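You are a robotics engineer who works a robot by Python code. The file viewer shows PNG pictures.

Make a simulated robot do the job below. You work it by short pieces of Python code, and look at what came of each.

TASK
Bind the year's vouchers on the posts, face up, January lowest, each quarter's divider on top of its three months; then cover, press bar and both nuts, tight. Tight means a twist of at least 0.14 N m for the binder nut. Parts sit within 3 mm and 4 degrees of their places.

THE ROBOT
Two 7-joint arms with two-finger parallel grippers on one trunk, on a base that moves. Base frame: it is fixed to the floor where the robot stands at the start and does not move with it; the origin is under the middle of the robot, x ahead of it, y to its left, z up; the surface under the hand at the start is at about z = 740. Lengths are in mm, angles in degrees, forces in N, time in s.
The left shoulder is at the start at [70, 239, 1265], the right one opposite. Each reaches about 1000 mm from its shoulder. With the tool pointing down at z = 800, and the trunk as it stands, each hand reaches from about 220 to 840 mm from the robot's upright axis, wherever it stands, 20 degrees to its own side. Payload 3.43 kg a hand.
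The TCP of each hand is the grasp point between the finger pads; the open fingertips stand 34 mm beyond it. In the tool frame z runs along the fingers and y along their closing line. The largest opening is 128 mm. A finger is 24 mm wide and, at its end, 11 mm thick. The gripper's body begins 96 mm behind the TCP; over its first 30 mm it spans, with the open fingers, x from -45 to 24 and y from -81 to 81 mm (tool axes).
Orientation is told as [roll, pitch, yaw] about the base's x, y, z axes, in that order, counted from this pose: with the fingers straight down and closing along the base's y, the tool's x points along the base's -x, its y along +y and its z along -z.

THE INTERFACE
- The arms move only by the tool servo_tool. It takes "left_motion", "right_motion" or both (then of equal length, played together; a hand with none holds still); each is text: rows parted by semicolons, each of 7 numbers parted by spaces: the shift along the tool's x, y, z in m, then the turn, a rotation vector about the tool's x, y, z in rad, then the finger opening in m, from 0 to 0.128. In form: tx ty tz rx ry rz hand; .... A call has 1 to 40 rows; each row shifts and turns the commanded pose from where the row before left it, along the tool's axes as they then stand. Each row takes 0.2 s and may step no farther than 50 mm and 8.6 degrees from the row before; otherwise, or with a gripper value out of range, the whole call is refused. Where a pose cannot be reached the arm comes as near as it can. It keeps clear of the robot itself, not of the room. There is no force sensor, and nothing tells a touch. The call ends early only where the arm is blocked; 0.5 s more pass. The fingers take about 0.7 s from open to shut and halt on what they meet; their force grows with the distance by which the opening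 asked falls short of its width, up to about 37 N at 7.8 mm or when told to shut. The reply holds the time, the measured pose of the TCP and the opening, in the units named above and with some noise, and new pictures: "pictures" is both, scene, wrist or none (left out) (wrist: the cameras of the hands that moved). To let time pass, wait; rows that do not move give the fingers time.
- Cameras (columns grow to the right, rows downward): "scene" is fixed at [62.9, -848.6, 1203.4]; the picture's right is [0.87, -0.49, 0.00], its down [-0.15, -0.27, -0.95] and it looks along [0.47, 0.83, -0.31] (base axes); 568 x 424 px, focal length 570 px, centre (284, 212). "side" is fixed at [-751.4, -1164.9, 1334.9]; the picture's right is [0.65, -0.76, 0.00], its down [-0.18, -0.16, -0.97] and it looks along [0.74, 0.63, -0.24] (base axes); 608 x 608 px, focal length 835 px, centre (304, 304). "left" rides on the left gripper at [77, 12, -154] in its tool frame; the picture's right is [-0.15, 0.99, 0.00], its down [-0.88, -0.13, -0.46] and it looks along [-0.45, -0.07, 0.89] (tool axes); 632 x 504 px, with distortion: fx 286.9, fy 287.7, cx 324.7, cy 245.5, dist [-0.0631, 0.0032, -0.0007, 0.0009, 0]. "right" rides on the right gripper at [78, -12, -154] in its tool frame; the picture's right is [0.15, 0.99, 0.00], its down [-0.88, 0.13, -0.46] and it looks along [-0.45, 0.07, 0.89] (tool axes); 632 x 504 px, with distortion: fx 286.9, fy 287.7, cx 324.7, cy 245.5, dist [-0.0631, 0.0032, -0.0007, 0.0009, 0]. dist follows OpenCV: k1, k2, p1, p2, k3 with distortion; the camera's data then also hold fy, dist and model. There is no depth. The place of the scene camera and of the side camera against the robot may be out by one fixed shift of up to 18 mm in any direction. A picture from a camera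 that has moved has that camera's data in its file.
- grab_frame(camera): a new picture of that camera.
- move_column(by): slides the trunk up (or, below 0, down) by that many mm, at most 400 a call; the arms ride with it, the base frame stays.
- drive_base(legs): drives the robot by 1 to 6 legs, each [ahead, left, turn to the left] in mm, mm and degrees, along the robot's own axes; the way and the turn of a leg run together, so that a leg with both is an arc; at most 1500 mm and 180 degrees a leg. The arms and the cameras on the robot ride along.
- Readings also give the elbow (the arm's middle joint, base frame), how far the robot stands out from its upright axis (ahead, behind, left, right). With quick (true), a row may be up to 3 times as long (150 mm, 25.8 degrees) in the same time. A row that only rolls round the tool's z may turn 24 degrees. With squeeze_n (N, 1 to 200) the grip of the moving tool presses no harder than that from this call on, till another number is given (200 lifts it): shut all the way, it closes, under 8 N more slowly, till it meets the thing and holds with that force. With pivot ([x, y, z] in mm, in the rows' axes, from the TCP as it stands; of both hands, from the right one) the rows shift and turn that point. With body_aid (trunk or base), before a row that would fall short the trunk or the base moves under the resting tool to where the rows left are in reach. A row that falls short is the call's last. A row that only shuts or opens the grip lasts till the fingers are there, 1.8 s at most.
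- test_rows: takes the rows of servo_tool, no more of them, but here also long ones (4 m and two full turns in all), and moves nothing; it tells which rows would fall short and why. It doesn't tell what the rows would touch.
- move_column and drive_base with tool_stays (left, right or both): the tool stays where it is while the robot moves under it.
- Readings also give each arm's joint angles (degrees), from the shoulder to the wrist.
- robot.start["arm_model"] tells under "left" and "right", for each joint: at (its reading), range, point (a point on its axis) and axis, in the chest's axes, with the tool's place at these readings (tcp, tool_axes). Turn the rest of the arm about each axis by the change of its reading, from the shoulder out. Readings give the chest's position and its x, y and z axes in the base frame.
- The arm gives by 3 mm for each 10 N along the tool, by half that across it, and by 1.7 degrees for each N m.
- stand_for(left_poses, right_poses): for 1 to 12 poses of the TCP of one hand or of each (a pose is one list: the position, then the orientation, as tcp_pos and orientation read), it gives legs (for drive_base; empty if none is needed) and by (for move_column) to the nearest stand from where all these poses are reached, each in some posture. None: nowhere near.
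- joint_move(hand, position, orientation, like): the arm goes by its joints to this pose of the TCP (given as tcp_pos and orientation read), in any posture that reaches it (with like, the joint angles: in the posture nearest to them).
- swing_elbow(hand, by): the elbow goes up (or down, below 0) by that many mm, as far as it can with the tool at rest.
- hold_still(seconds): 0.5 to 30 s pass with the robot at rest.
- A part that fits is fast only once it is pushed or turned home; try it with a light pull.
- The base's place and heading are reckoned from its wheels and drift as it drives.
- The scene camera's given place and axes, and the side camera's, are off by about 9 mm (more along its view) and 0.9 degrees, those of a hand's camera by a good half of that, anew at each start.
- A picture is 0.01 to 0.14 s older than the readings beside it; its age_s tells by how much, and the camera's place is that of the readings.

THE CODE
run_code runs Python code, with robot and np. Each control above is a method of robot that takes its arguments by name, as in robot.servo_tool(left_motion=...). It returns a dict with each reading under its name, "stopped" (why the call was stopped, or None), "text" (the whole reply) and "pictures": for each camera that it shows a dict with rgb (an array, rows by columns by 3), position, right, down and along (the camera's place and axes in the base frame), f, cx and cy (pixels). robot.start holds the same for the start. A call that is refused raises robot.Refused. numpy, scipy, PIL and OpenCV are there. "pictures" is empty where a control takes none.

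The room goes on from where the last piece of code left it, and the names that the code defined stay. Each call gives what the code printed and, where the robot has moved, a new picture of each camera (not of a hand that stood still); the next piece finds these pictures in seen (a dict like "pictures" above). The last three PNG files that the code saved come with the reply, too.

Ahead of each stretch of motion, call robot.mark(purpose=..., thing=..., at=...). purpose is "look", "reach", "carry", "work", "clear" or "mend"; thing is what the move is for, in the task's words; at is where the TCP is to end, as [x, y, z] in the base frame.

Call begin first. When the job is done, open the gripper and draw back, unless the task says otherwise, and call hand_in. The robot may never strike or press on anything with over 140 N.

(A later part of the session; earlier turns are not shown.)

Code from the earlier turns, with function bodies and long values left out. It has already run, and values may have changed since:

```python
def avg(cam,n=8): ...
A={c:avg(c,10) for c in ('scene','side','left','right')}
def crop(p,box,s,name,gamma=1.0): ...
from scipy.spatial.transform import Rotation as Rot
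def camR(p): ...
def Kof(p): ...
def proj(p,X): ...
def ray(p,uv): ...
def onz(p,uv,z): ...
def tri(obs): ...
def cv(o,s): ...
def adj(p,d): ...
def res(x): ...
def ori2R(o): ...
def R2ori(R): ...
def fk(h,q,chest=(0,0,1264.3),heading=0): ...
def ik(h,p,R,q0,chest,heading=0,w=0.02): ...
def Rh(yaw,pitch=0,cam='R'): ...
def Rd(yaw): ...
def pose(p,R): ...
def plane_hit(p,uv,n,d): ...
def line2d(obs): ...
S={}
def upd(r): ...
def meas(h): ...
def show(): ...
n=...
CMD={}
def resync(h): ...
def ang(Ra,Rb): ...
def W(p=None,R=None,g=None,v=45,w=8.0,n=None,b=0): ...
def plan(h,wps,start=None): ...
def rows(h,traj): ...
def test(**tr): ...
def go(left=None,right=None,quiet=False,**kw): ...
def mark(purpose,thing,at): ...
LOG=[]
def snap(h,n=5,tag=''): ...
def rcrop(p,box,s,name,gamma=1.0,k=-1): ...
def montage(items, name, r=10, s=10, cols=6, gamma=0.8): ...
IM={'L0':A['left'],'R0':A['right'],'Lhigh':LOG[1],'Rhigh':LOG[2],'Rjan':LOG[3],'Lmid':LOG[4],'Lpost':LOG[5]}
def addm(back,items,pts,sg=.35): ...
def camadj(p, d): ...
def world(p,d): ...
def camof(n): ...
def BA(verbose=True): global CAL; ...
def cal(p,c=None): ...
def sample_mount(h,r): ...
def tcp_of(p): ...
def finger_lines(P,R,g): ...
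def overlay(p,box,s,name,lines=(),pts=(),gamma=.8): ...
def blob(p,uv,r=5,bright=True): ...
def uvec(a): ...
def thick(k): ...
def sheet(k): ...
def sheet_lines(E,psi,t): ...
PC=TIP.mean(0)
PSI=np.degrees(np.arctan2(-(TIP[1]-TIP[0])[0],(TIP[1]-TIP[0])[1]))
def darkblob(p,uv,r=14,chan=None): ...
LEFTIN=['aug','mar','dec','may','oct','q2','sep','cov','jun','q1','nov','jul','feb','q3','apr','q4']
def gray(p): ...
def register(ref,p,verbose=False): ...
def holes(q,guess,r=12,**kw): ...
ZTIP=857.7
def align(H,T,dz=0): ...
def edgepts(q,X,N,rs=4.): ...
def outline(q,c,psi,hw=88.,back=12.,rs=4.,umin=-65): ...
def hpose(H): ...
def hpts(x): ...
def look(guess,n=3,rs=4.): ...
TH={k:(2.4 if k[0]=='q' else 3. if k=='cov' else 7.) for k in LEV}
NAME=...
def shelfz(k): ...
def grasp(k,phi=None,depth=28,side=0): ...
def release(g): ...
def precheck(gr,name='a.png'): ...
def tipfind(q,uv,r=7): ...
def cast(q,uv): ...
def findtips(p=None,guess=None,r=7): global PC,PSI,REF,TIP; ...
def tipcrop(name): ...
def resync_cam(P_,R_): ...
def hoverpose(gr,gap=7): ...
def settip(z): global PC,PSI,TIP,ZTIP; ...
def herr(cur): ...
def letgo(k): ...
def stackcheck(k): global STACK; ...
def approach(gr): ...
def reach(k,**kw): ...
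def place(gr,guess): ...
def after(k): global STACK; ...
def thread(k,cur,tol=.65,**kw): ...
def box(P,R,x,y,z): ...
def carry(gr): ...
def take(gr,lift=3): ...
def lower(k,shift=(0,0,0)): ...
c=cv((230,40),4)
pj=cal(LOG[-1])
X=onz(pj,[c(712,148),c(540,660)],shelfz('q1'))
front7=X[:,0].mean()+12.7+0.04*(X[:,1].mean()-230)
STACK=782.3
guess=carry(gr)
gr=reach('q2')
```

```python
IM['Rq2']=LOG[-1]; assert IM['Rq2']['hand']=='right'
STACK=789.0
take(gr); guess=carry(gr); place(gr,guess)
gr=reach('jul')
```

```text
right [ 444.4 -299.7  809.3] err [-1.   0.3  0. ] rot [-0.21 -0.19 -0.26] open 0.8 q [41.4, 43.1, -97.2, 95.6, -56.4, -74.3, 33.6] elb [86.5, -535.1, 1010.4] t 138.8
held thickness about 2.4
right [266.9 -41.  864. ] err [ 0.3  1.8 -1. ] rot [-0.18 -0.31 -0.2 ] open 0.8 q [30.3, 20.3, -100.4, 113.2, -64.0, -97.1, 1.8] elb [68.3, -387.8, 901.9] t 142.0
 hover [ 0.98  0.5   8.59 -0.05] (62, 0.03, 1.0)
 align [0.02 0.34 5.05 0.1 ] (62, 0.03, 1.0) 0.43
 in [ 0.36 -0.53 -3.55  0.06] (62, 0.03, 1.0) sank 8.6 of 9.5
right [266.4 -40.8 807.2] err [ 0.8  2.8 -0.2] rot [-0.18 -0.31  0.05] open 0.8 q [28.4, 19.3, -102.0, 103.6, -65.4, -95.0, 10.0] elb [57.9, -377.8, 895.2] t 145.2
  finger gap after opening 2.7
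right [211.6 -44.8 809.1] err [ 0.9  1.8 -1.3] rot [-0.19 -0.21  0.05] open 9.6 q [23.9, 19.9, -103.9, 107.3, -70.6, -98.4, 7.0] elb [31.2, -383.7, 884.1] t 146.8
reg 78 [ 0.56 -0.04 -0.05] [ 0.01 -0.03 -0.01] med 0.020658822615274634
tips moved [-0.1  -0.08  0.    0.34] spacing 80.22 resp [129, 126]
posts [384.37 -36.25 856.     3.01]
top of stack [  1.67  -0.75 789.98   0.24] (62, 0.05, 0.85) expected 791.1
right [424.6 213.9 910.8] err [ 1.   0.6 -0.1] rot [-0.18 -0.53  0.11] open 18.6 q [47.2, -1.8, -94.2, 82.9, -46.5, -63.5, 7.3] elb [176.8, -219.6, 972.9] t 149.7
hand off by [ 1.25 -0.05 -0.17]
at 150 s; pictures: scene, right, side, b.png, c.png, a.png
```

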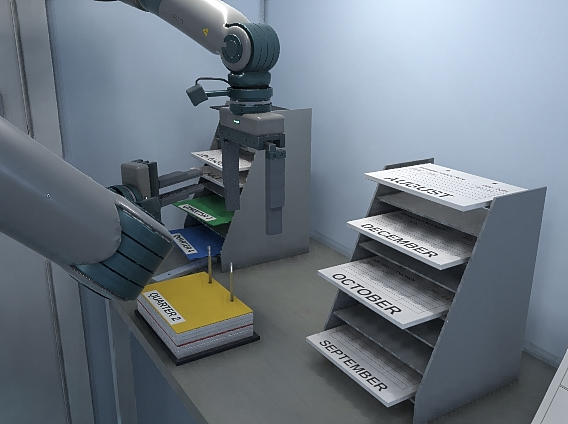

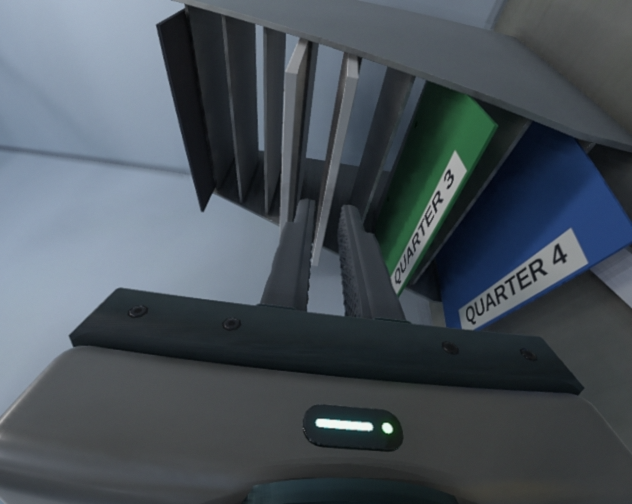

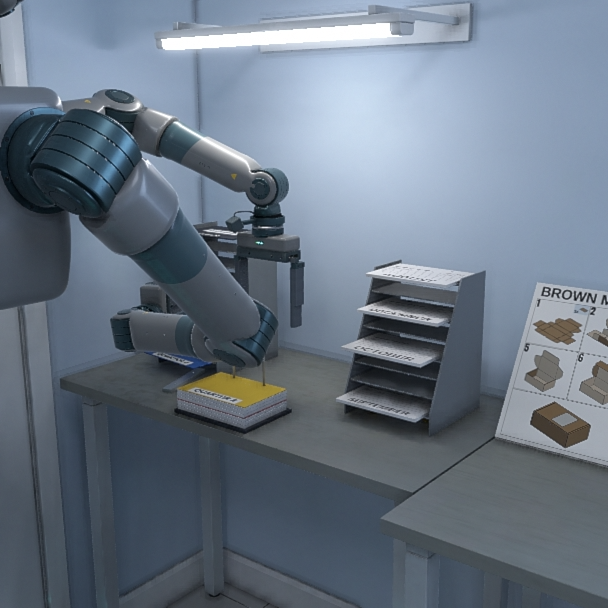

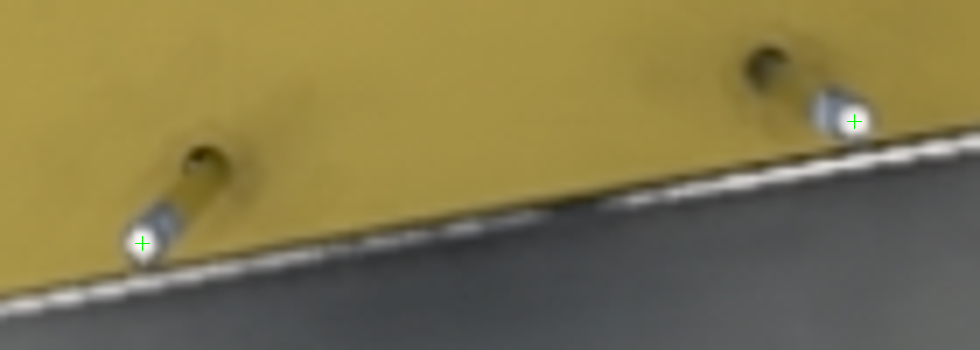

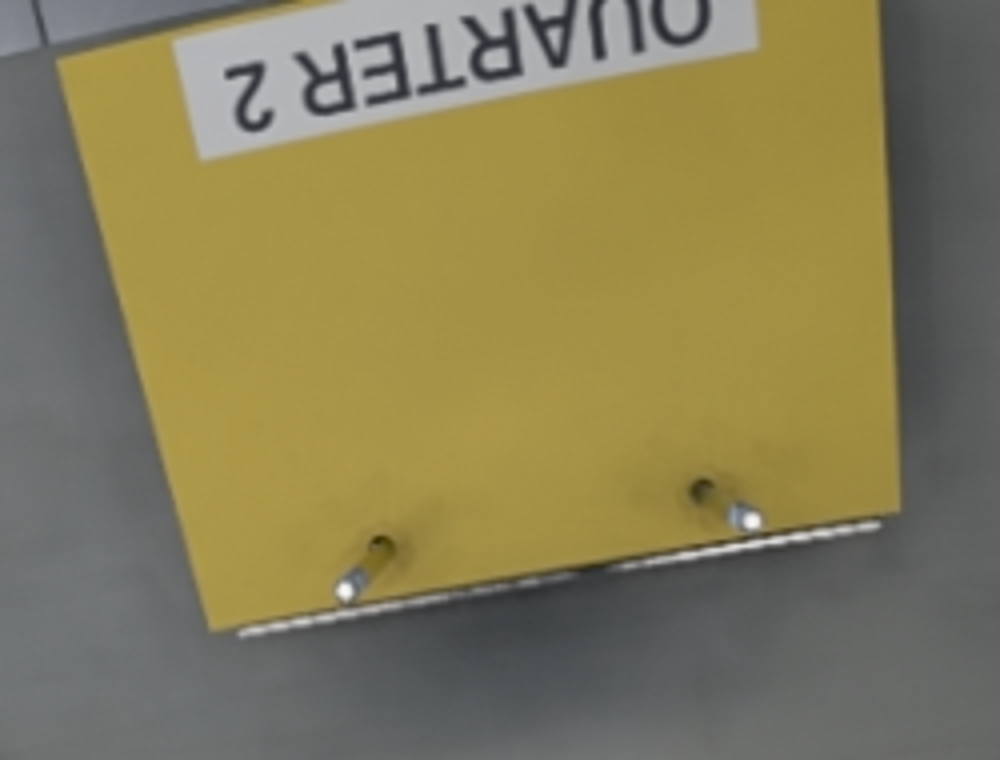

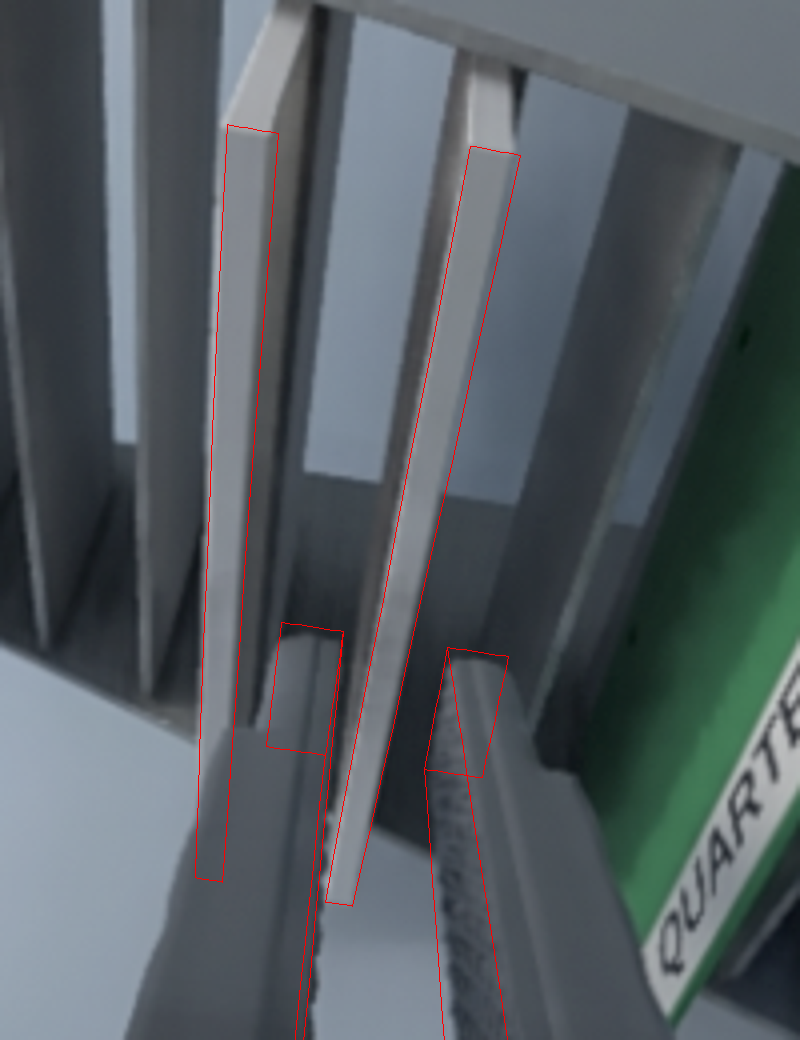

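```python
STACK=790.9
take(gr); guess=carry(gr); place(gr,guess)
gr=reach('aug')
```

```text
right [469.  217.6 911.2] err [-2.8  1.1  0.3] rot [-0.    0.    0.01] open 5.6 q [49.2, -3.3, -92.0, 75.7, -45.8, -57.6, 10.4] elb [188.6, -209.2, 983.3] t 151.7
held thickness about 7.2
right [269.3 -52.8 868.4] err [-0.4  2.2  0.9] rot [0.05 0.36 0.19] open 5.6 q [37.8, 33.4, -106.2, 119.5, -64.5, -74.8, 11.2] elb [90.4, -477.2, 961.5] t 155.6
 hover [ 1.06 -0.97 13.88 -0.08] (62, 0.04, 1.0)
 align [ 0.28 -0.7   9.27 -0.1 ] (62, 0.04, 1.0) 0.88
 align [-0.04  0.58  8.98 -0.1 ] (62, 0.03, 1.0) 0.69
 in [ 0.27 -0.06  0.29 -0.12] (62, 0.04, 1.0) sank 8.7 of 8.5
right [267.7 -52.  811.2] err [-0.7  2.1 -0.1] rot [0.1  0.27 0.01] open 5.6 q [34.7, 31.3, -107.0, 109.6, -69.4, -73.3, 18.7] elb [76.7, -463.7, 942.2] t 159.4
  finger gap after opening 2.3
right [212.2 -55.9 813.5] err [-1.3  1.1 -0.8] rot [0.01 0.45 0.01] open 13.6 q [30.6, 32.1, -109.3, 113.7, -73.3, -77.4, 15.2] elb [53.2, -470.3, 931.2] t 161.2
reg 105 [-0.53  0.08  0.15] [0.01 0.03 0.01] med 0.014695848040588544
tips moved [-0.05  0.08 -0.07 -0.34] spacing 79.81 resp [130, 125]
posts [384.32 -36.38 856.     3.04]
top of stack [  1.28   0.09 796.39   0.02] (61, 0.04, 0.85) expected 797.9
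right [ 478.4 -305.4 1008.8] err [-0.4  0.5 -1.3] rot [ 0.38  0.52 -0.03] open 17.5 q [56.7, 55.4, -91.1, 119.2, -37.6, -66.8, 16.4] elb [95.3, -601.5, 1117.2] t 164.1
hand off by [-0.75  0.5  -2.87]
at 164 s; pictures: scene, right, side, b.png, c.png, a.png
```

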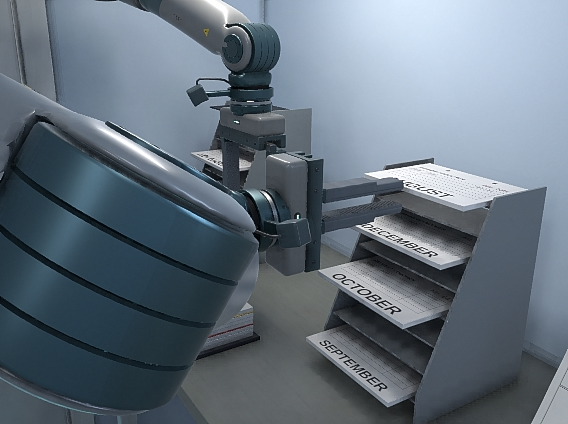

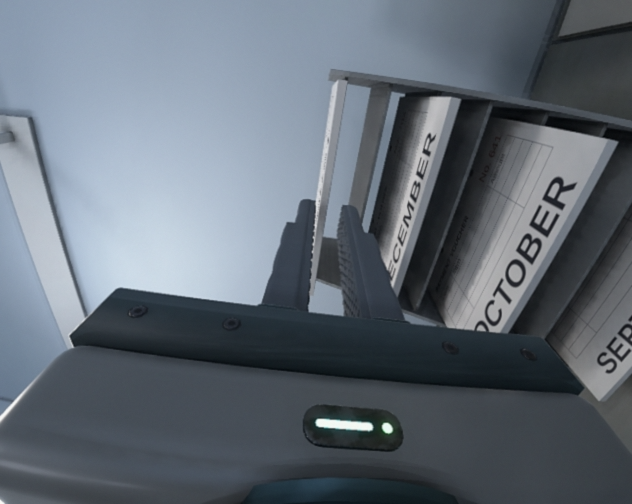

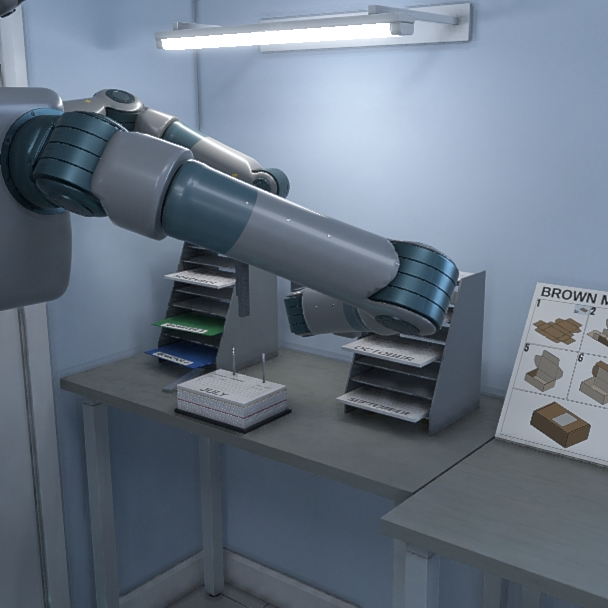

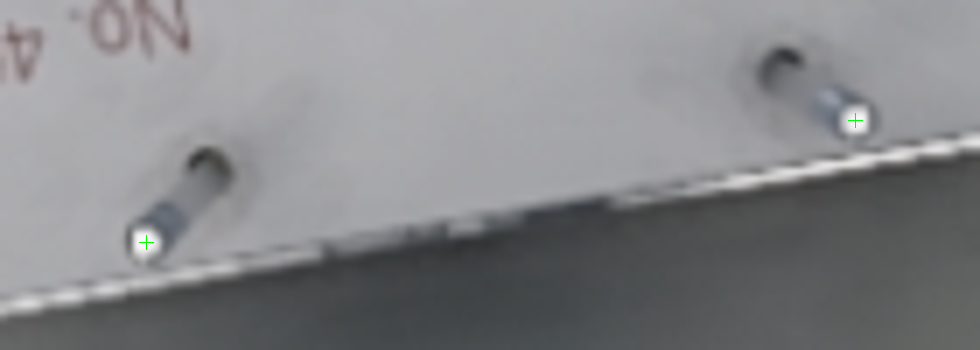

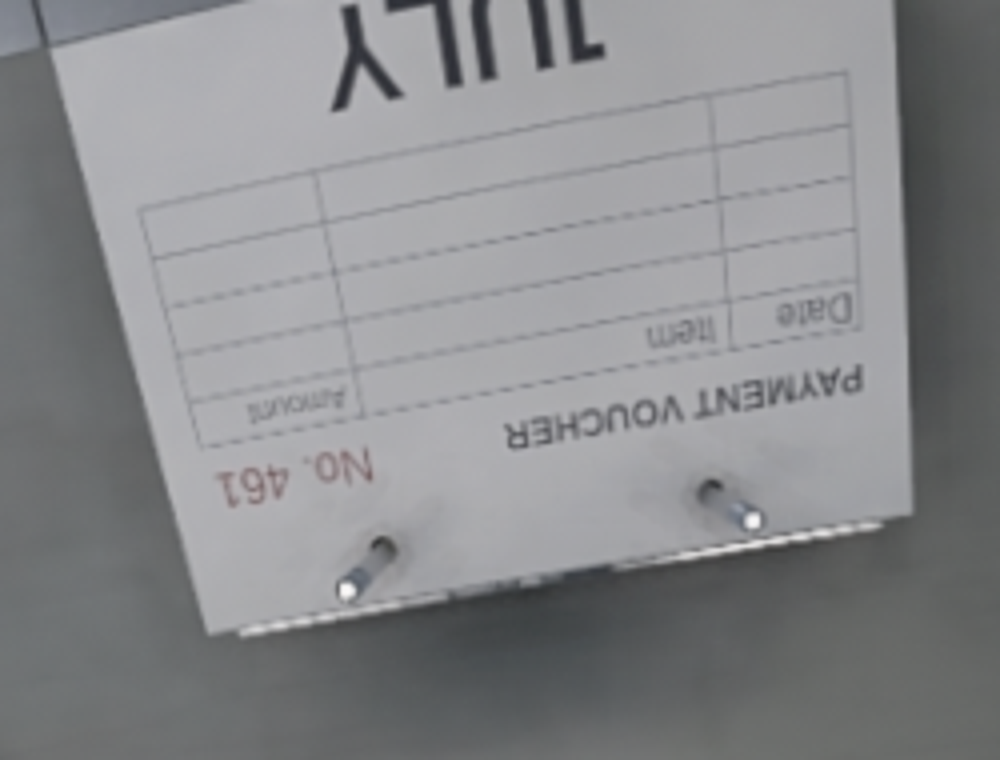

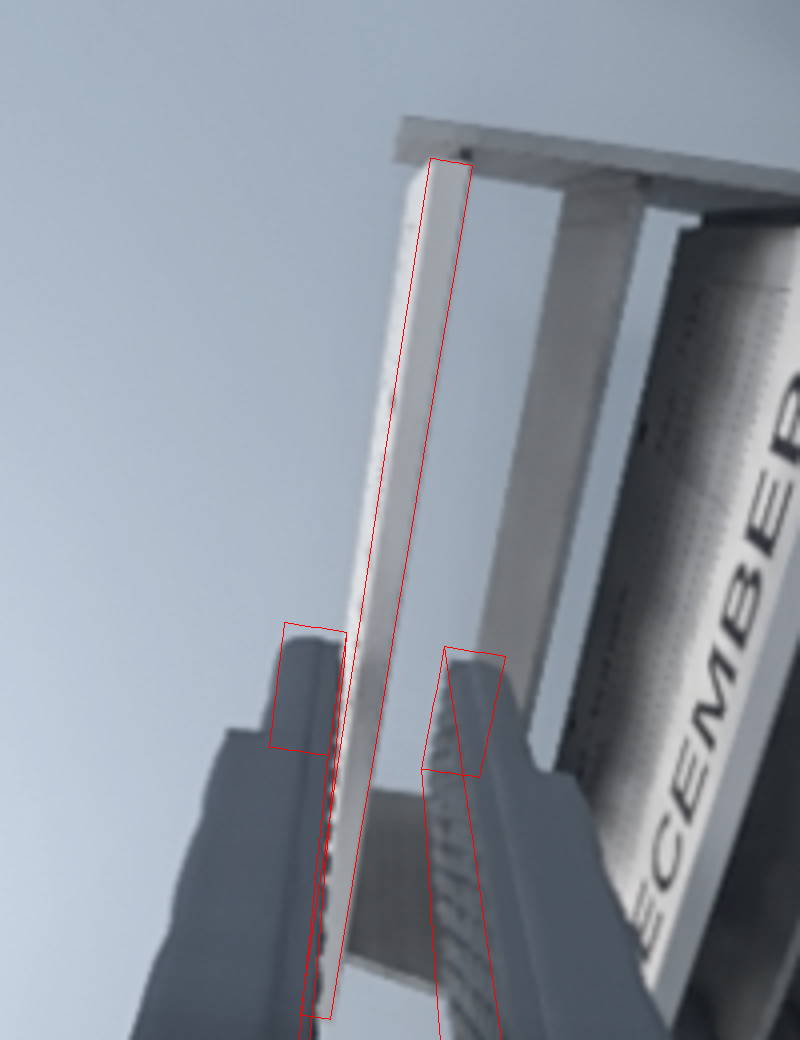

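```python
take(gr); guess=carry(gr); place(gr,guess)
def grasp_low(k,theta,**kw):
    gr=grasp(k,**kw); u,v=uvec(gr['psi']),uvec(gr['psi']+90); piv=gr['E']+u*125; piv[2]=shelfz(k)
    Q=Rot.from_rotvec(v*np.radians(theta)).as_matrix()
    gr['G0'],gr['R0']=gr['G'].copy(),gr['R'].copy()
    gr['G']=Q@(gr['G0']-piv)+piv; gr['R']=Q@gr['R0']; gr['pre']=gr['G']-u*52
    gr['g']=2*(125*np.sin(np.radians(theta))+TH[k]/2+4.2); gr['theta']=theta
    low=min((gr['G']+gr['R']@np.array([x,62,-96]))[2] for x in(-24,24)); print('body low',round(low,1),'opening',round(gr['g'],1),gr['G'])
    return gr
def reach(k,theta=0,**kw):
    gr=grasp_low(k,theta,**kw) if theta else grasp(k,**kw); mark('reach',NAME[k],gr['G']); t=plan('right',approach(gr))
    for x in t: x[2]=gr['g']
    txt=robot.test_rows(right_motion=rows('right',t+plan('right',[W(gr['G'])],start=t[-1][:2])))['text']
    if 'every row' not in txt: raise RuntimeError(txt)
    go(right=t); p,P_,R_=precheck(gr); print('hand off by',P_-CMD['right'][0]); resync_cam(P_,R_); return gr
g_=grasp_low('sep',8.5); t=plan('right',approach(g_))
for p,R,g in t: print(p.round(),round(min((p+R@np.array([x,62,z]))[2] for x in(-24,24) for z in(-96,-145)),1),(p+R@np.array([0,62,-96]))[0].round())
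```

```text
right [ 528.1 -304.4 1011.8] err [ 1.3 -0.5  1.7] rot [0.19 0.21 0.37] open 5.6 q [59.3, 52.5, -90.1, 111.5, -35.8, -61.4, 17.6] elb [115.9, -586.8, 1116.6] t 166.1
held thickness about 7.2
right [267.3 -40.4 869.4] err [0.8 2.2 1.9] rot [-0.19 -0.21  0.16] open 5.6 q [30.3, 20.6, -99.8, 114.3, -63.8, -96.7, 0.8] elb [72.7, -387.0, 906.6] t 169.9
 hover [ 1.21 -1.96 16.35 -0.02] (62, 0.03, 1.0)
 align [ 0.19  0.05  9.17 -0.01] (62, 0.03, 1.0) 0.25
 in [ 0.21 -0.74  0.44 -0.07] (62, 0.03, 1.0) sank 8.7 of 8.7
right [266.1 -39.4 818.4] err [1.  1.4 1.6] rot [ 0.42 -0.28 -0.06] open 5.4 q [28.5, 19.5, -101.4, 105.3, -65.4, -94.9, 8.9] elb [59.5, -381.7, 899.2] t 173.2
  finger gap after opening 3.3
right [211.5 -44.7 821.6] err [ 1.3 -1.   1.8] rot [ 0.41 -0.18 -0.06] open 13.5 q [22.1, 20.5, -100.9, 109.1, -71.9, -96.3, 5.1] elb [18.1, -385.6, 880.3] t 174.8
reg 100 [ 0.38 -0.16 -0.4 ] [-0.02 -0.02 -0.02] med 0.015498585313991953
tips moved [-0.08  0.13 -0.    0.18] spacing 79.85 resp [122, 120]
posts [384.27 -36.22 856.     2.98]
top of stack [  0.36  -0.   802.84   0.04] (61, 0.06, 0.85) expected 804.1
body low 750.9 opening 52.4 [ 437.64 -304.42  798.02]
[213. -83. 818.] 755.8 117.0
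[ 216. -122.  816.] 753.8 120.0
[ 223. -160.  813.] 751.5 127.0
[ 246. -193.  810.] 751.5 148.0
[ 274. -225.  806.] 751.2 174.0
[ 302. -257.  802.] 751.0 200.0
[ 330. -284.  799.] 751.7 226.0
[ 358. -297.  798.] 750.9 254.0
[ 386. -306.  798.] 750.9 282.0
[ 386. -306.  798.] 750.9 282.0
at 175 s; pictures: scene, right, side, b.png, c.png
```

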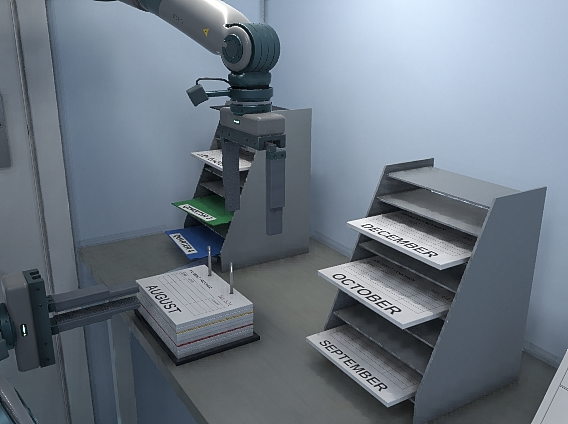

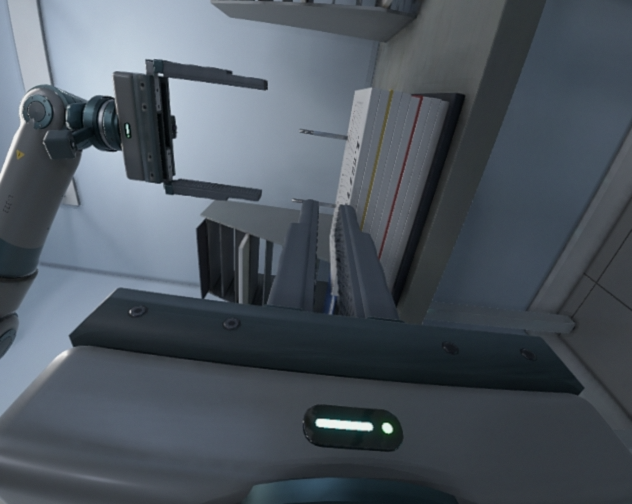

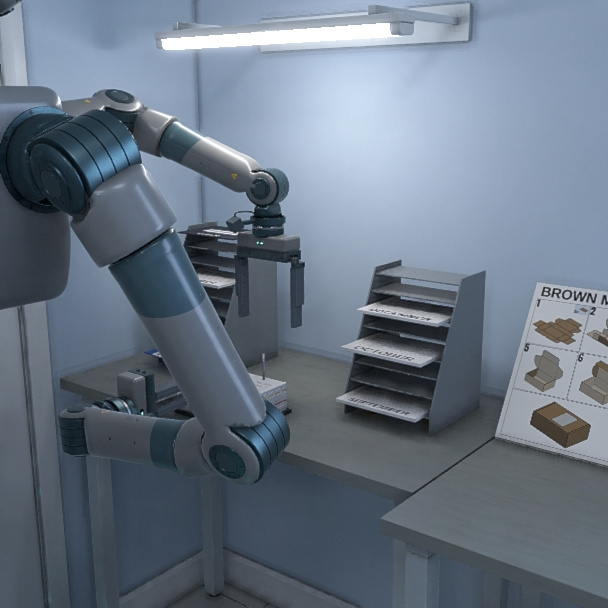

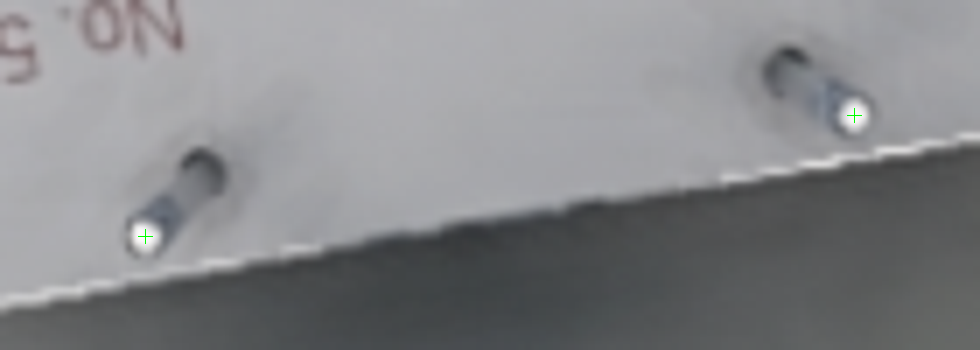

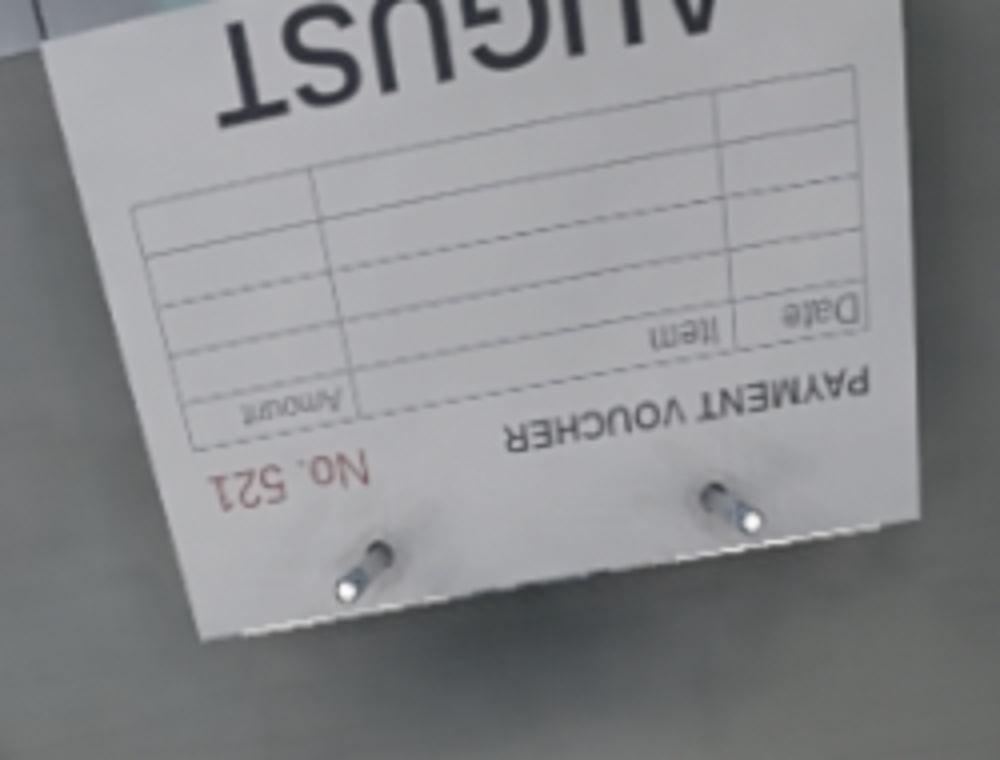

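```python
gr=reach('sep',theta=8.5); IM['Rsep']=LOG[-1]
crop(IM['Rsep'],(300,60,460,280),5,'b.png',.6)
```

```text
body low 750.9 opening 52.4 [ 437.64 -304.42  798.02]
right [ 385.3 -306.7  798. ] err [-0.4 -0.4 -0. ] rot [ 0.12 -0.5   0.2 ] open 52.8 q [38.0, 50.1, -96.7, 106.2, -54.1, -69.5, 29.5] elb [53.3, -575.8, 1025.4] t 177.9
hand off by [ 0.82 -0.02  0.51]
at 178 s; pictures: scene, right, side, a.png, b.png
```

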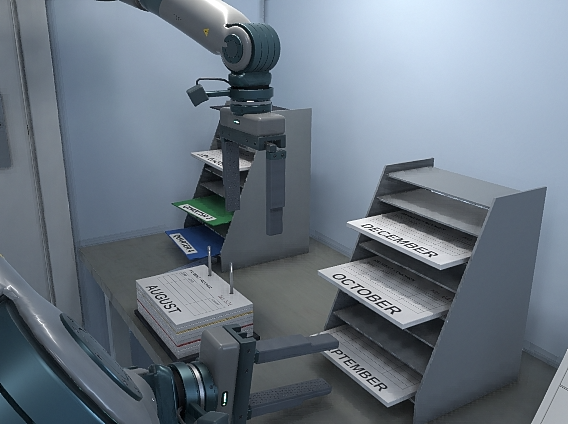

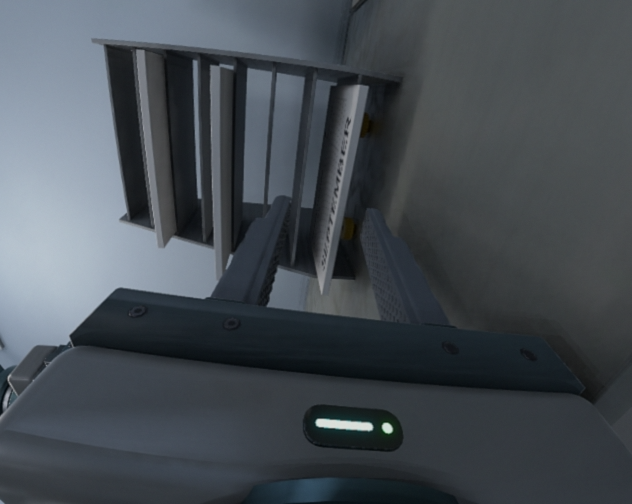

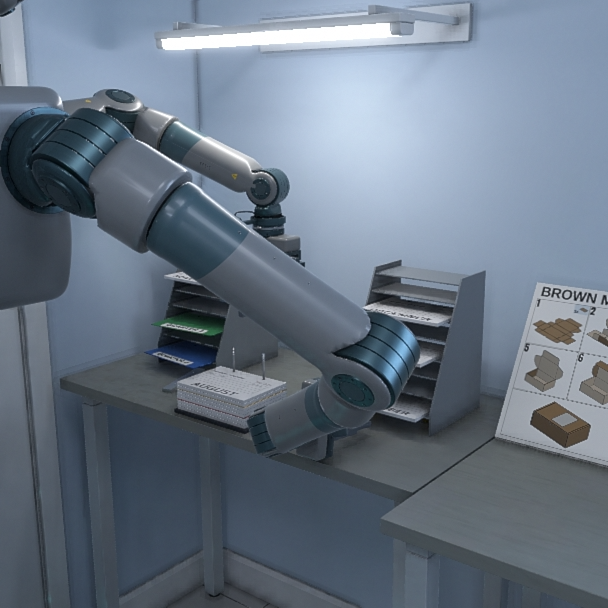

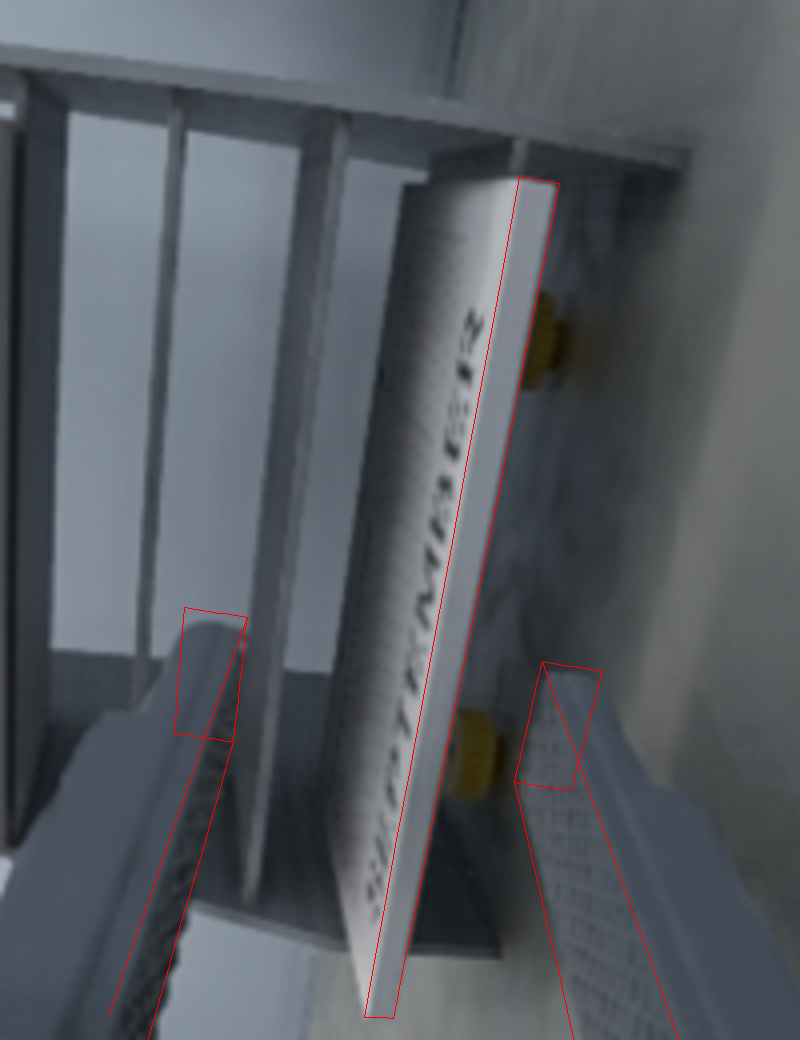

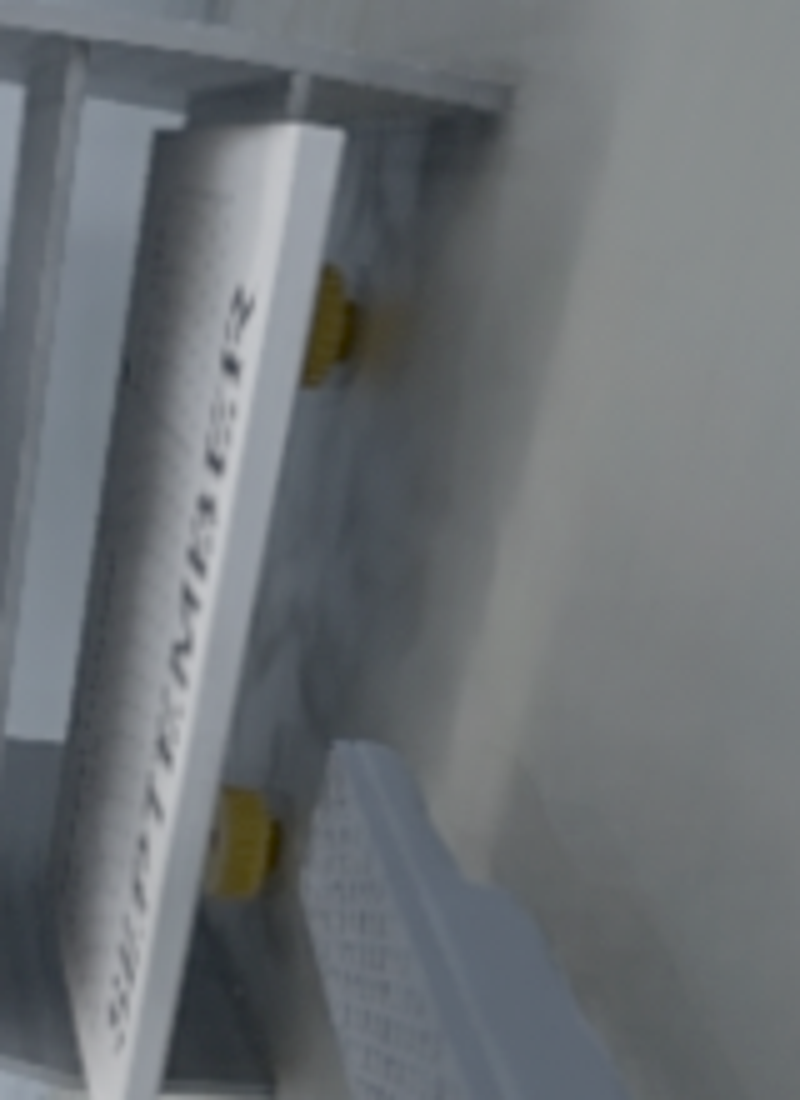

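```python
c4=cv((230,40),4); c5=cv((300,60),5); cj=cv((190,50),5)
q2_,sp_,jn_=cal(IM['Rq2']),cal(IM['Rsep']),cal(IM['Rjan'])
print('A',onz(q2_,c4(685,379),741.5),onz(sp_,c5(348,330),741.5),onz(jn_,cj(1095,400),741.5), onz(cal(A['side'],'side'),n(848,408),741) if callable(n) else '')
print('B',onz(q2_,c4(612,790),741.5),onz(sp_,c5(272,843),741.5),onz(jn_,cj(1012,800),741.5))
print('A knurl sides',onz(q2_,[c4(662,327),c4(648,424)],748),'B',onz(sp_,[c5(250,789),c5(243,900)],748))
print('rack feet',onz(sp_,[c5(512,90),c5(275,1095)],739.5),'shelf0 front',onz(sp_,[c5(298,75)],773.5),'shelf1',onz(sp_,[c4(343,117),c4(250,900)],806.5))
```

```text
A [[ 527.02 -359.88  741.5 ]] [[ 534.14 -357.74  741.5 ]] [[ 534.73 -358.16  741.5 ]] 
B [[ 499.03 -260.2   741.5 ]] [[ 506.86 -254.12  741.5 ]] [[ 507.72 -254.25  741.5 ]]
A knurl sides [[ 535.98 -370.62  748.  ]
 [ 526.96 -347.97  748.  ]] B [[ 510.61 -264.85  748.  ]
 [ 497.82 -244.24  748.  ]]
rack feet [[ 481.41 -402.67  739.5 ]
 [ 471.79 -211.58  739.5 ]] shelf0 front [[ 484.81 -398.87  773.5 ]] shelf1 [[ 502.41 -397.74  806.5 ]
 [ 486.22 -215.15  806.5 ]]
at 178 s; pictures: none, as the robot has not moved
```

```python
def hoverpose(gr,gap=7):
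    G,R=gr.get('G0',gr['G']),gr.get('R0',gr['R'])
    Hc=gr['E']+uvec(gr['psi'])*112; Q=Rot.from_euler('z',PSI-gr['psi'],degrees=True).as_matrix()
    p=Q@(G-Hc)+PC; p[2]=ZTIP+gap+TH[gr['k']]/2+1; return p,Q@R
def carry(gr):
    G=gr['G']; u=uvec(gr['psi']); hov,Rv=hoverpose(gr); s=np.sign(G[1]-hov[1]); mark('carry',NAME[gr['k']],hov)
    out=G+[0,0,3]-u*(152 if G[2]<860 else 140)
    if gr.get('theta'): out=G+[0,0,3]-u*130
    wps=[W(G+[0,0,3]-u*8,n=1),W(out,v=40,b=1)]
    wps+=[W((min(out[0],hov[0]+22),hov[1]+s*(175 if G[2]<950 else 190),hov[2]+2),Rv if gr.get('theta') else None,v=46 if not gr.get('theta') else 34,b=1),W(hov+[0,s*22,0],Rv,v=46),W(hov,n=1),W(n=1)]
    go(right=plan('right',wps))
    return np.r_[PC[:2],hov[2]+TH[gr['k']]/2-1,PSI]
take(gr)
p=snap('right',3,'r'); crop(p,(230,40,430,300),4,'a.png',.7)
```

```text
right [ 437.9 -304.1  800. ] err [0.3 0.3 2. ] rot [-0.   0.1 -0.3] open 6.0 q [41.6, 47.3, -95.5, 100.3, -50.1, -65.0, 30.0] elb [72.1, -559.3, 1026.9] t 179.7
held thickness about 7.6
at 180 s; pictures: scene, right, side, a.png
```

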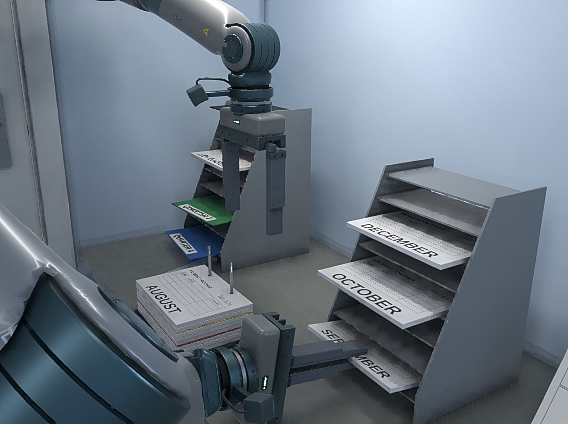

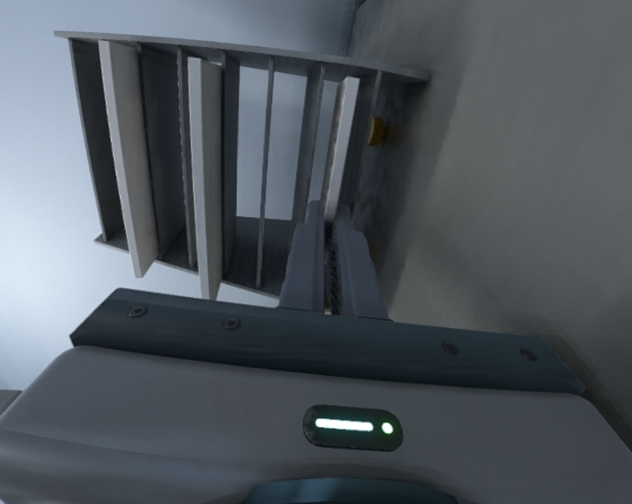

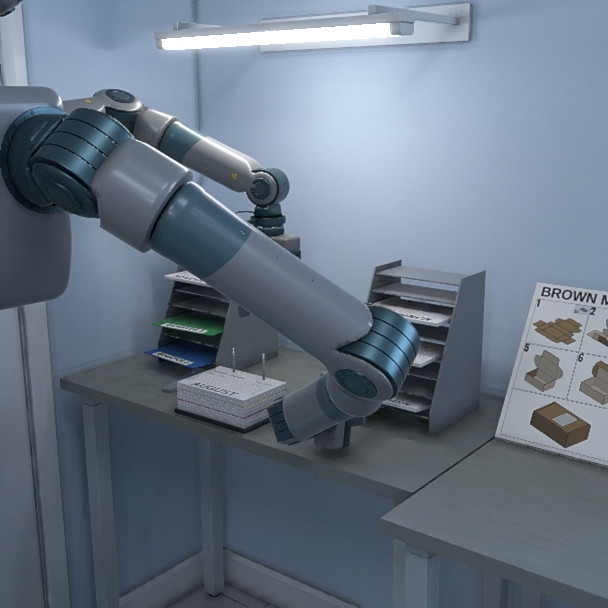

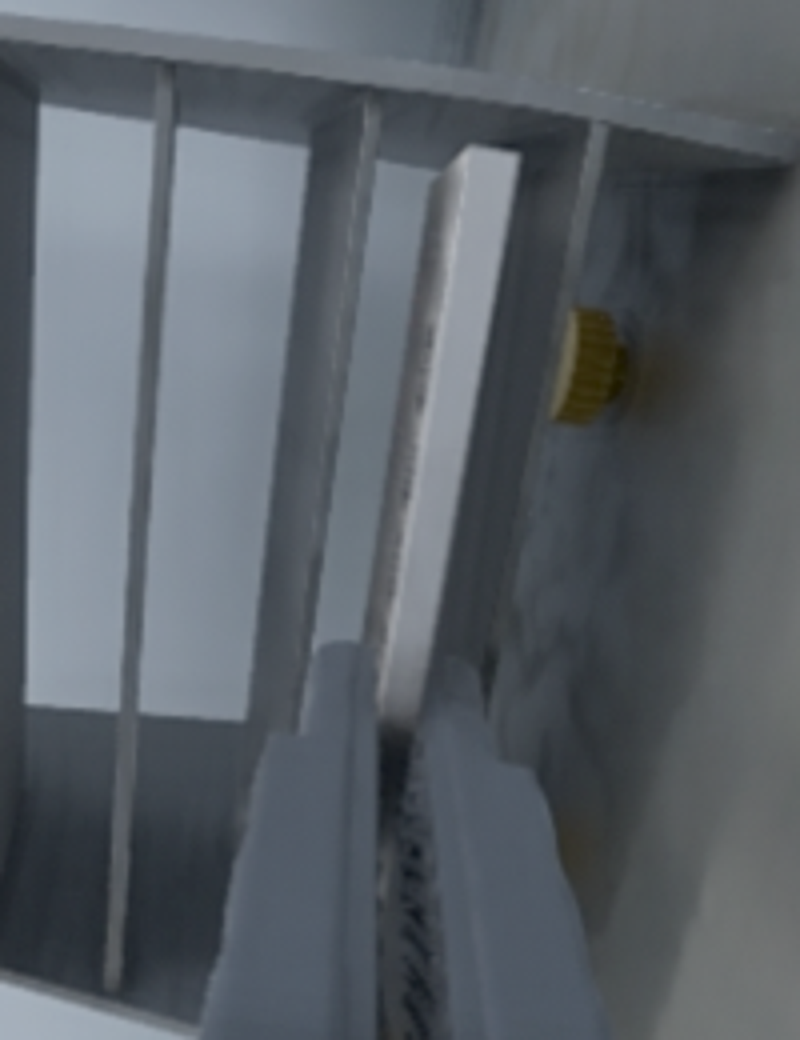

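```python
IM['Rsep2']=p
guess=carry(gr); place(gr,guess)
gr=reach('q3',phi=18)
```

```text
right [266.3 -42.3 867.9] err [-0.1  0.1  0.4] rot [0.09 0.2  0.02] open 5.6 q [28.6, 20.8, -97.7, 114.3, -64.3, -95.2, 0.2] elb [61.8, -392.6, 900.4] t 183.9
 hover [ 1.58 -0.33 14.14  0.01] (62, 0.03, 1.0)
 align [-0.18 -0.63  9.08 -0.  ] (62, 0.04, 1.0) 0.73
 align [ 0.02 -0.26  9.49 -0.01] (62, 0.03, 1.0) 0.33
 in [ 0.43  0.14  1.01 -0.03] (62, 0.04, 1.0) sank 8.5 of 9.0
right [265.6 -40.5 825.6] err [0.6 0.7 1.1] rot [ 0.08  0.3  -0.07] open 5.6 q [26.9, 20.1, -98.7, 107.2, -65.8, -93.5, 6.2] elb [49.6, -386.3, 893.8] t 187.2
  finger gap after opening 4.1
right [211.4 -43.6 829.1] err [1.3 0.5 1.6] rot [-0.29 -0.12 -0.07] open 13.5 q [22.9, 20.4, -101.6, 110.5, -71.2, -97.5, 3.6] elb [21.9, -385.9, 883.8] t 188.8
reg 80 [0.02 0.06 0.44] [0.02 0.   0.01] med 0.017934709066082632
tips moved [ 0.05 -0.19 -0.04 -0.08] spacing 79.96 resp [114, 120]
posts [384.27 -36.36 856.     3.04]
top of stack [ -0.64   0.03 809.15  -0.19] (61, 0.03, 1.0) expected 810.5
right [382.  208.4 842.9] err [0.1 1.9 0.5] rot [ 0.13 -0.05  0.01] open 13.5 q [40.2, -2.1, -96.9, 78.5, -54.9, -64.7, 13.0] elb [138.8, -215.8, 936.0] t 191.1
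hand off by [ 1.78  0.5  -0.34]
at 191 s; pictures: scene, right, side, b.png, c.png, a.png
```

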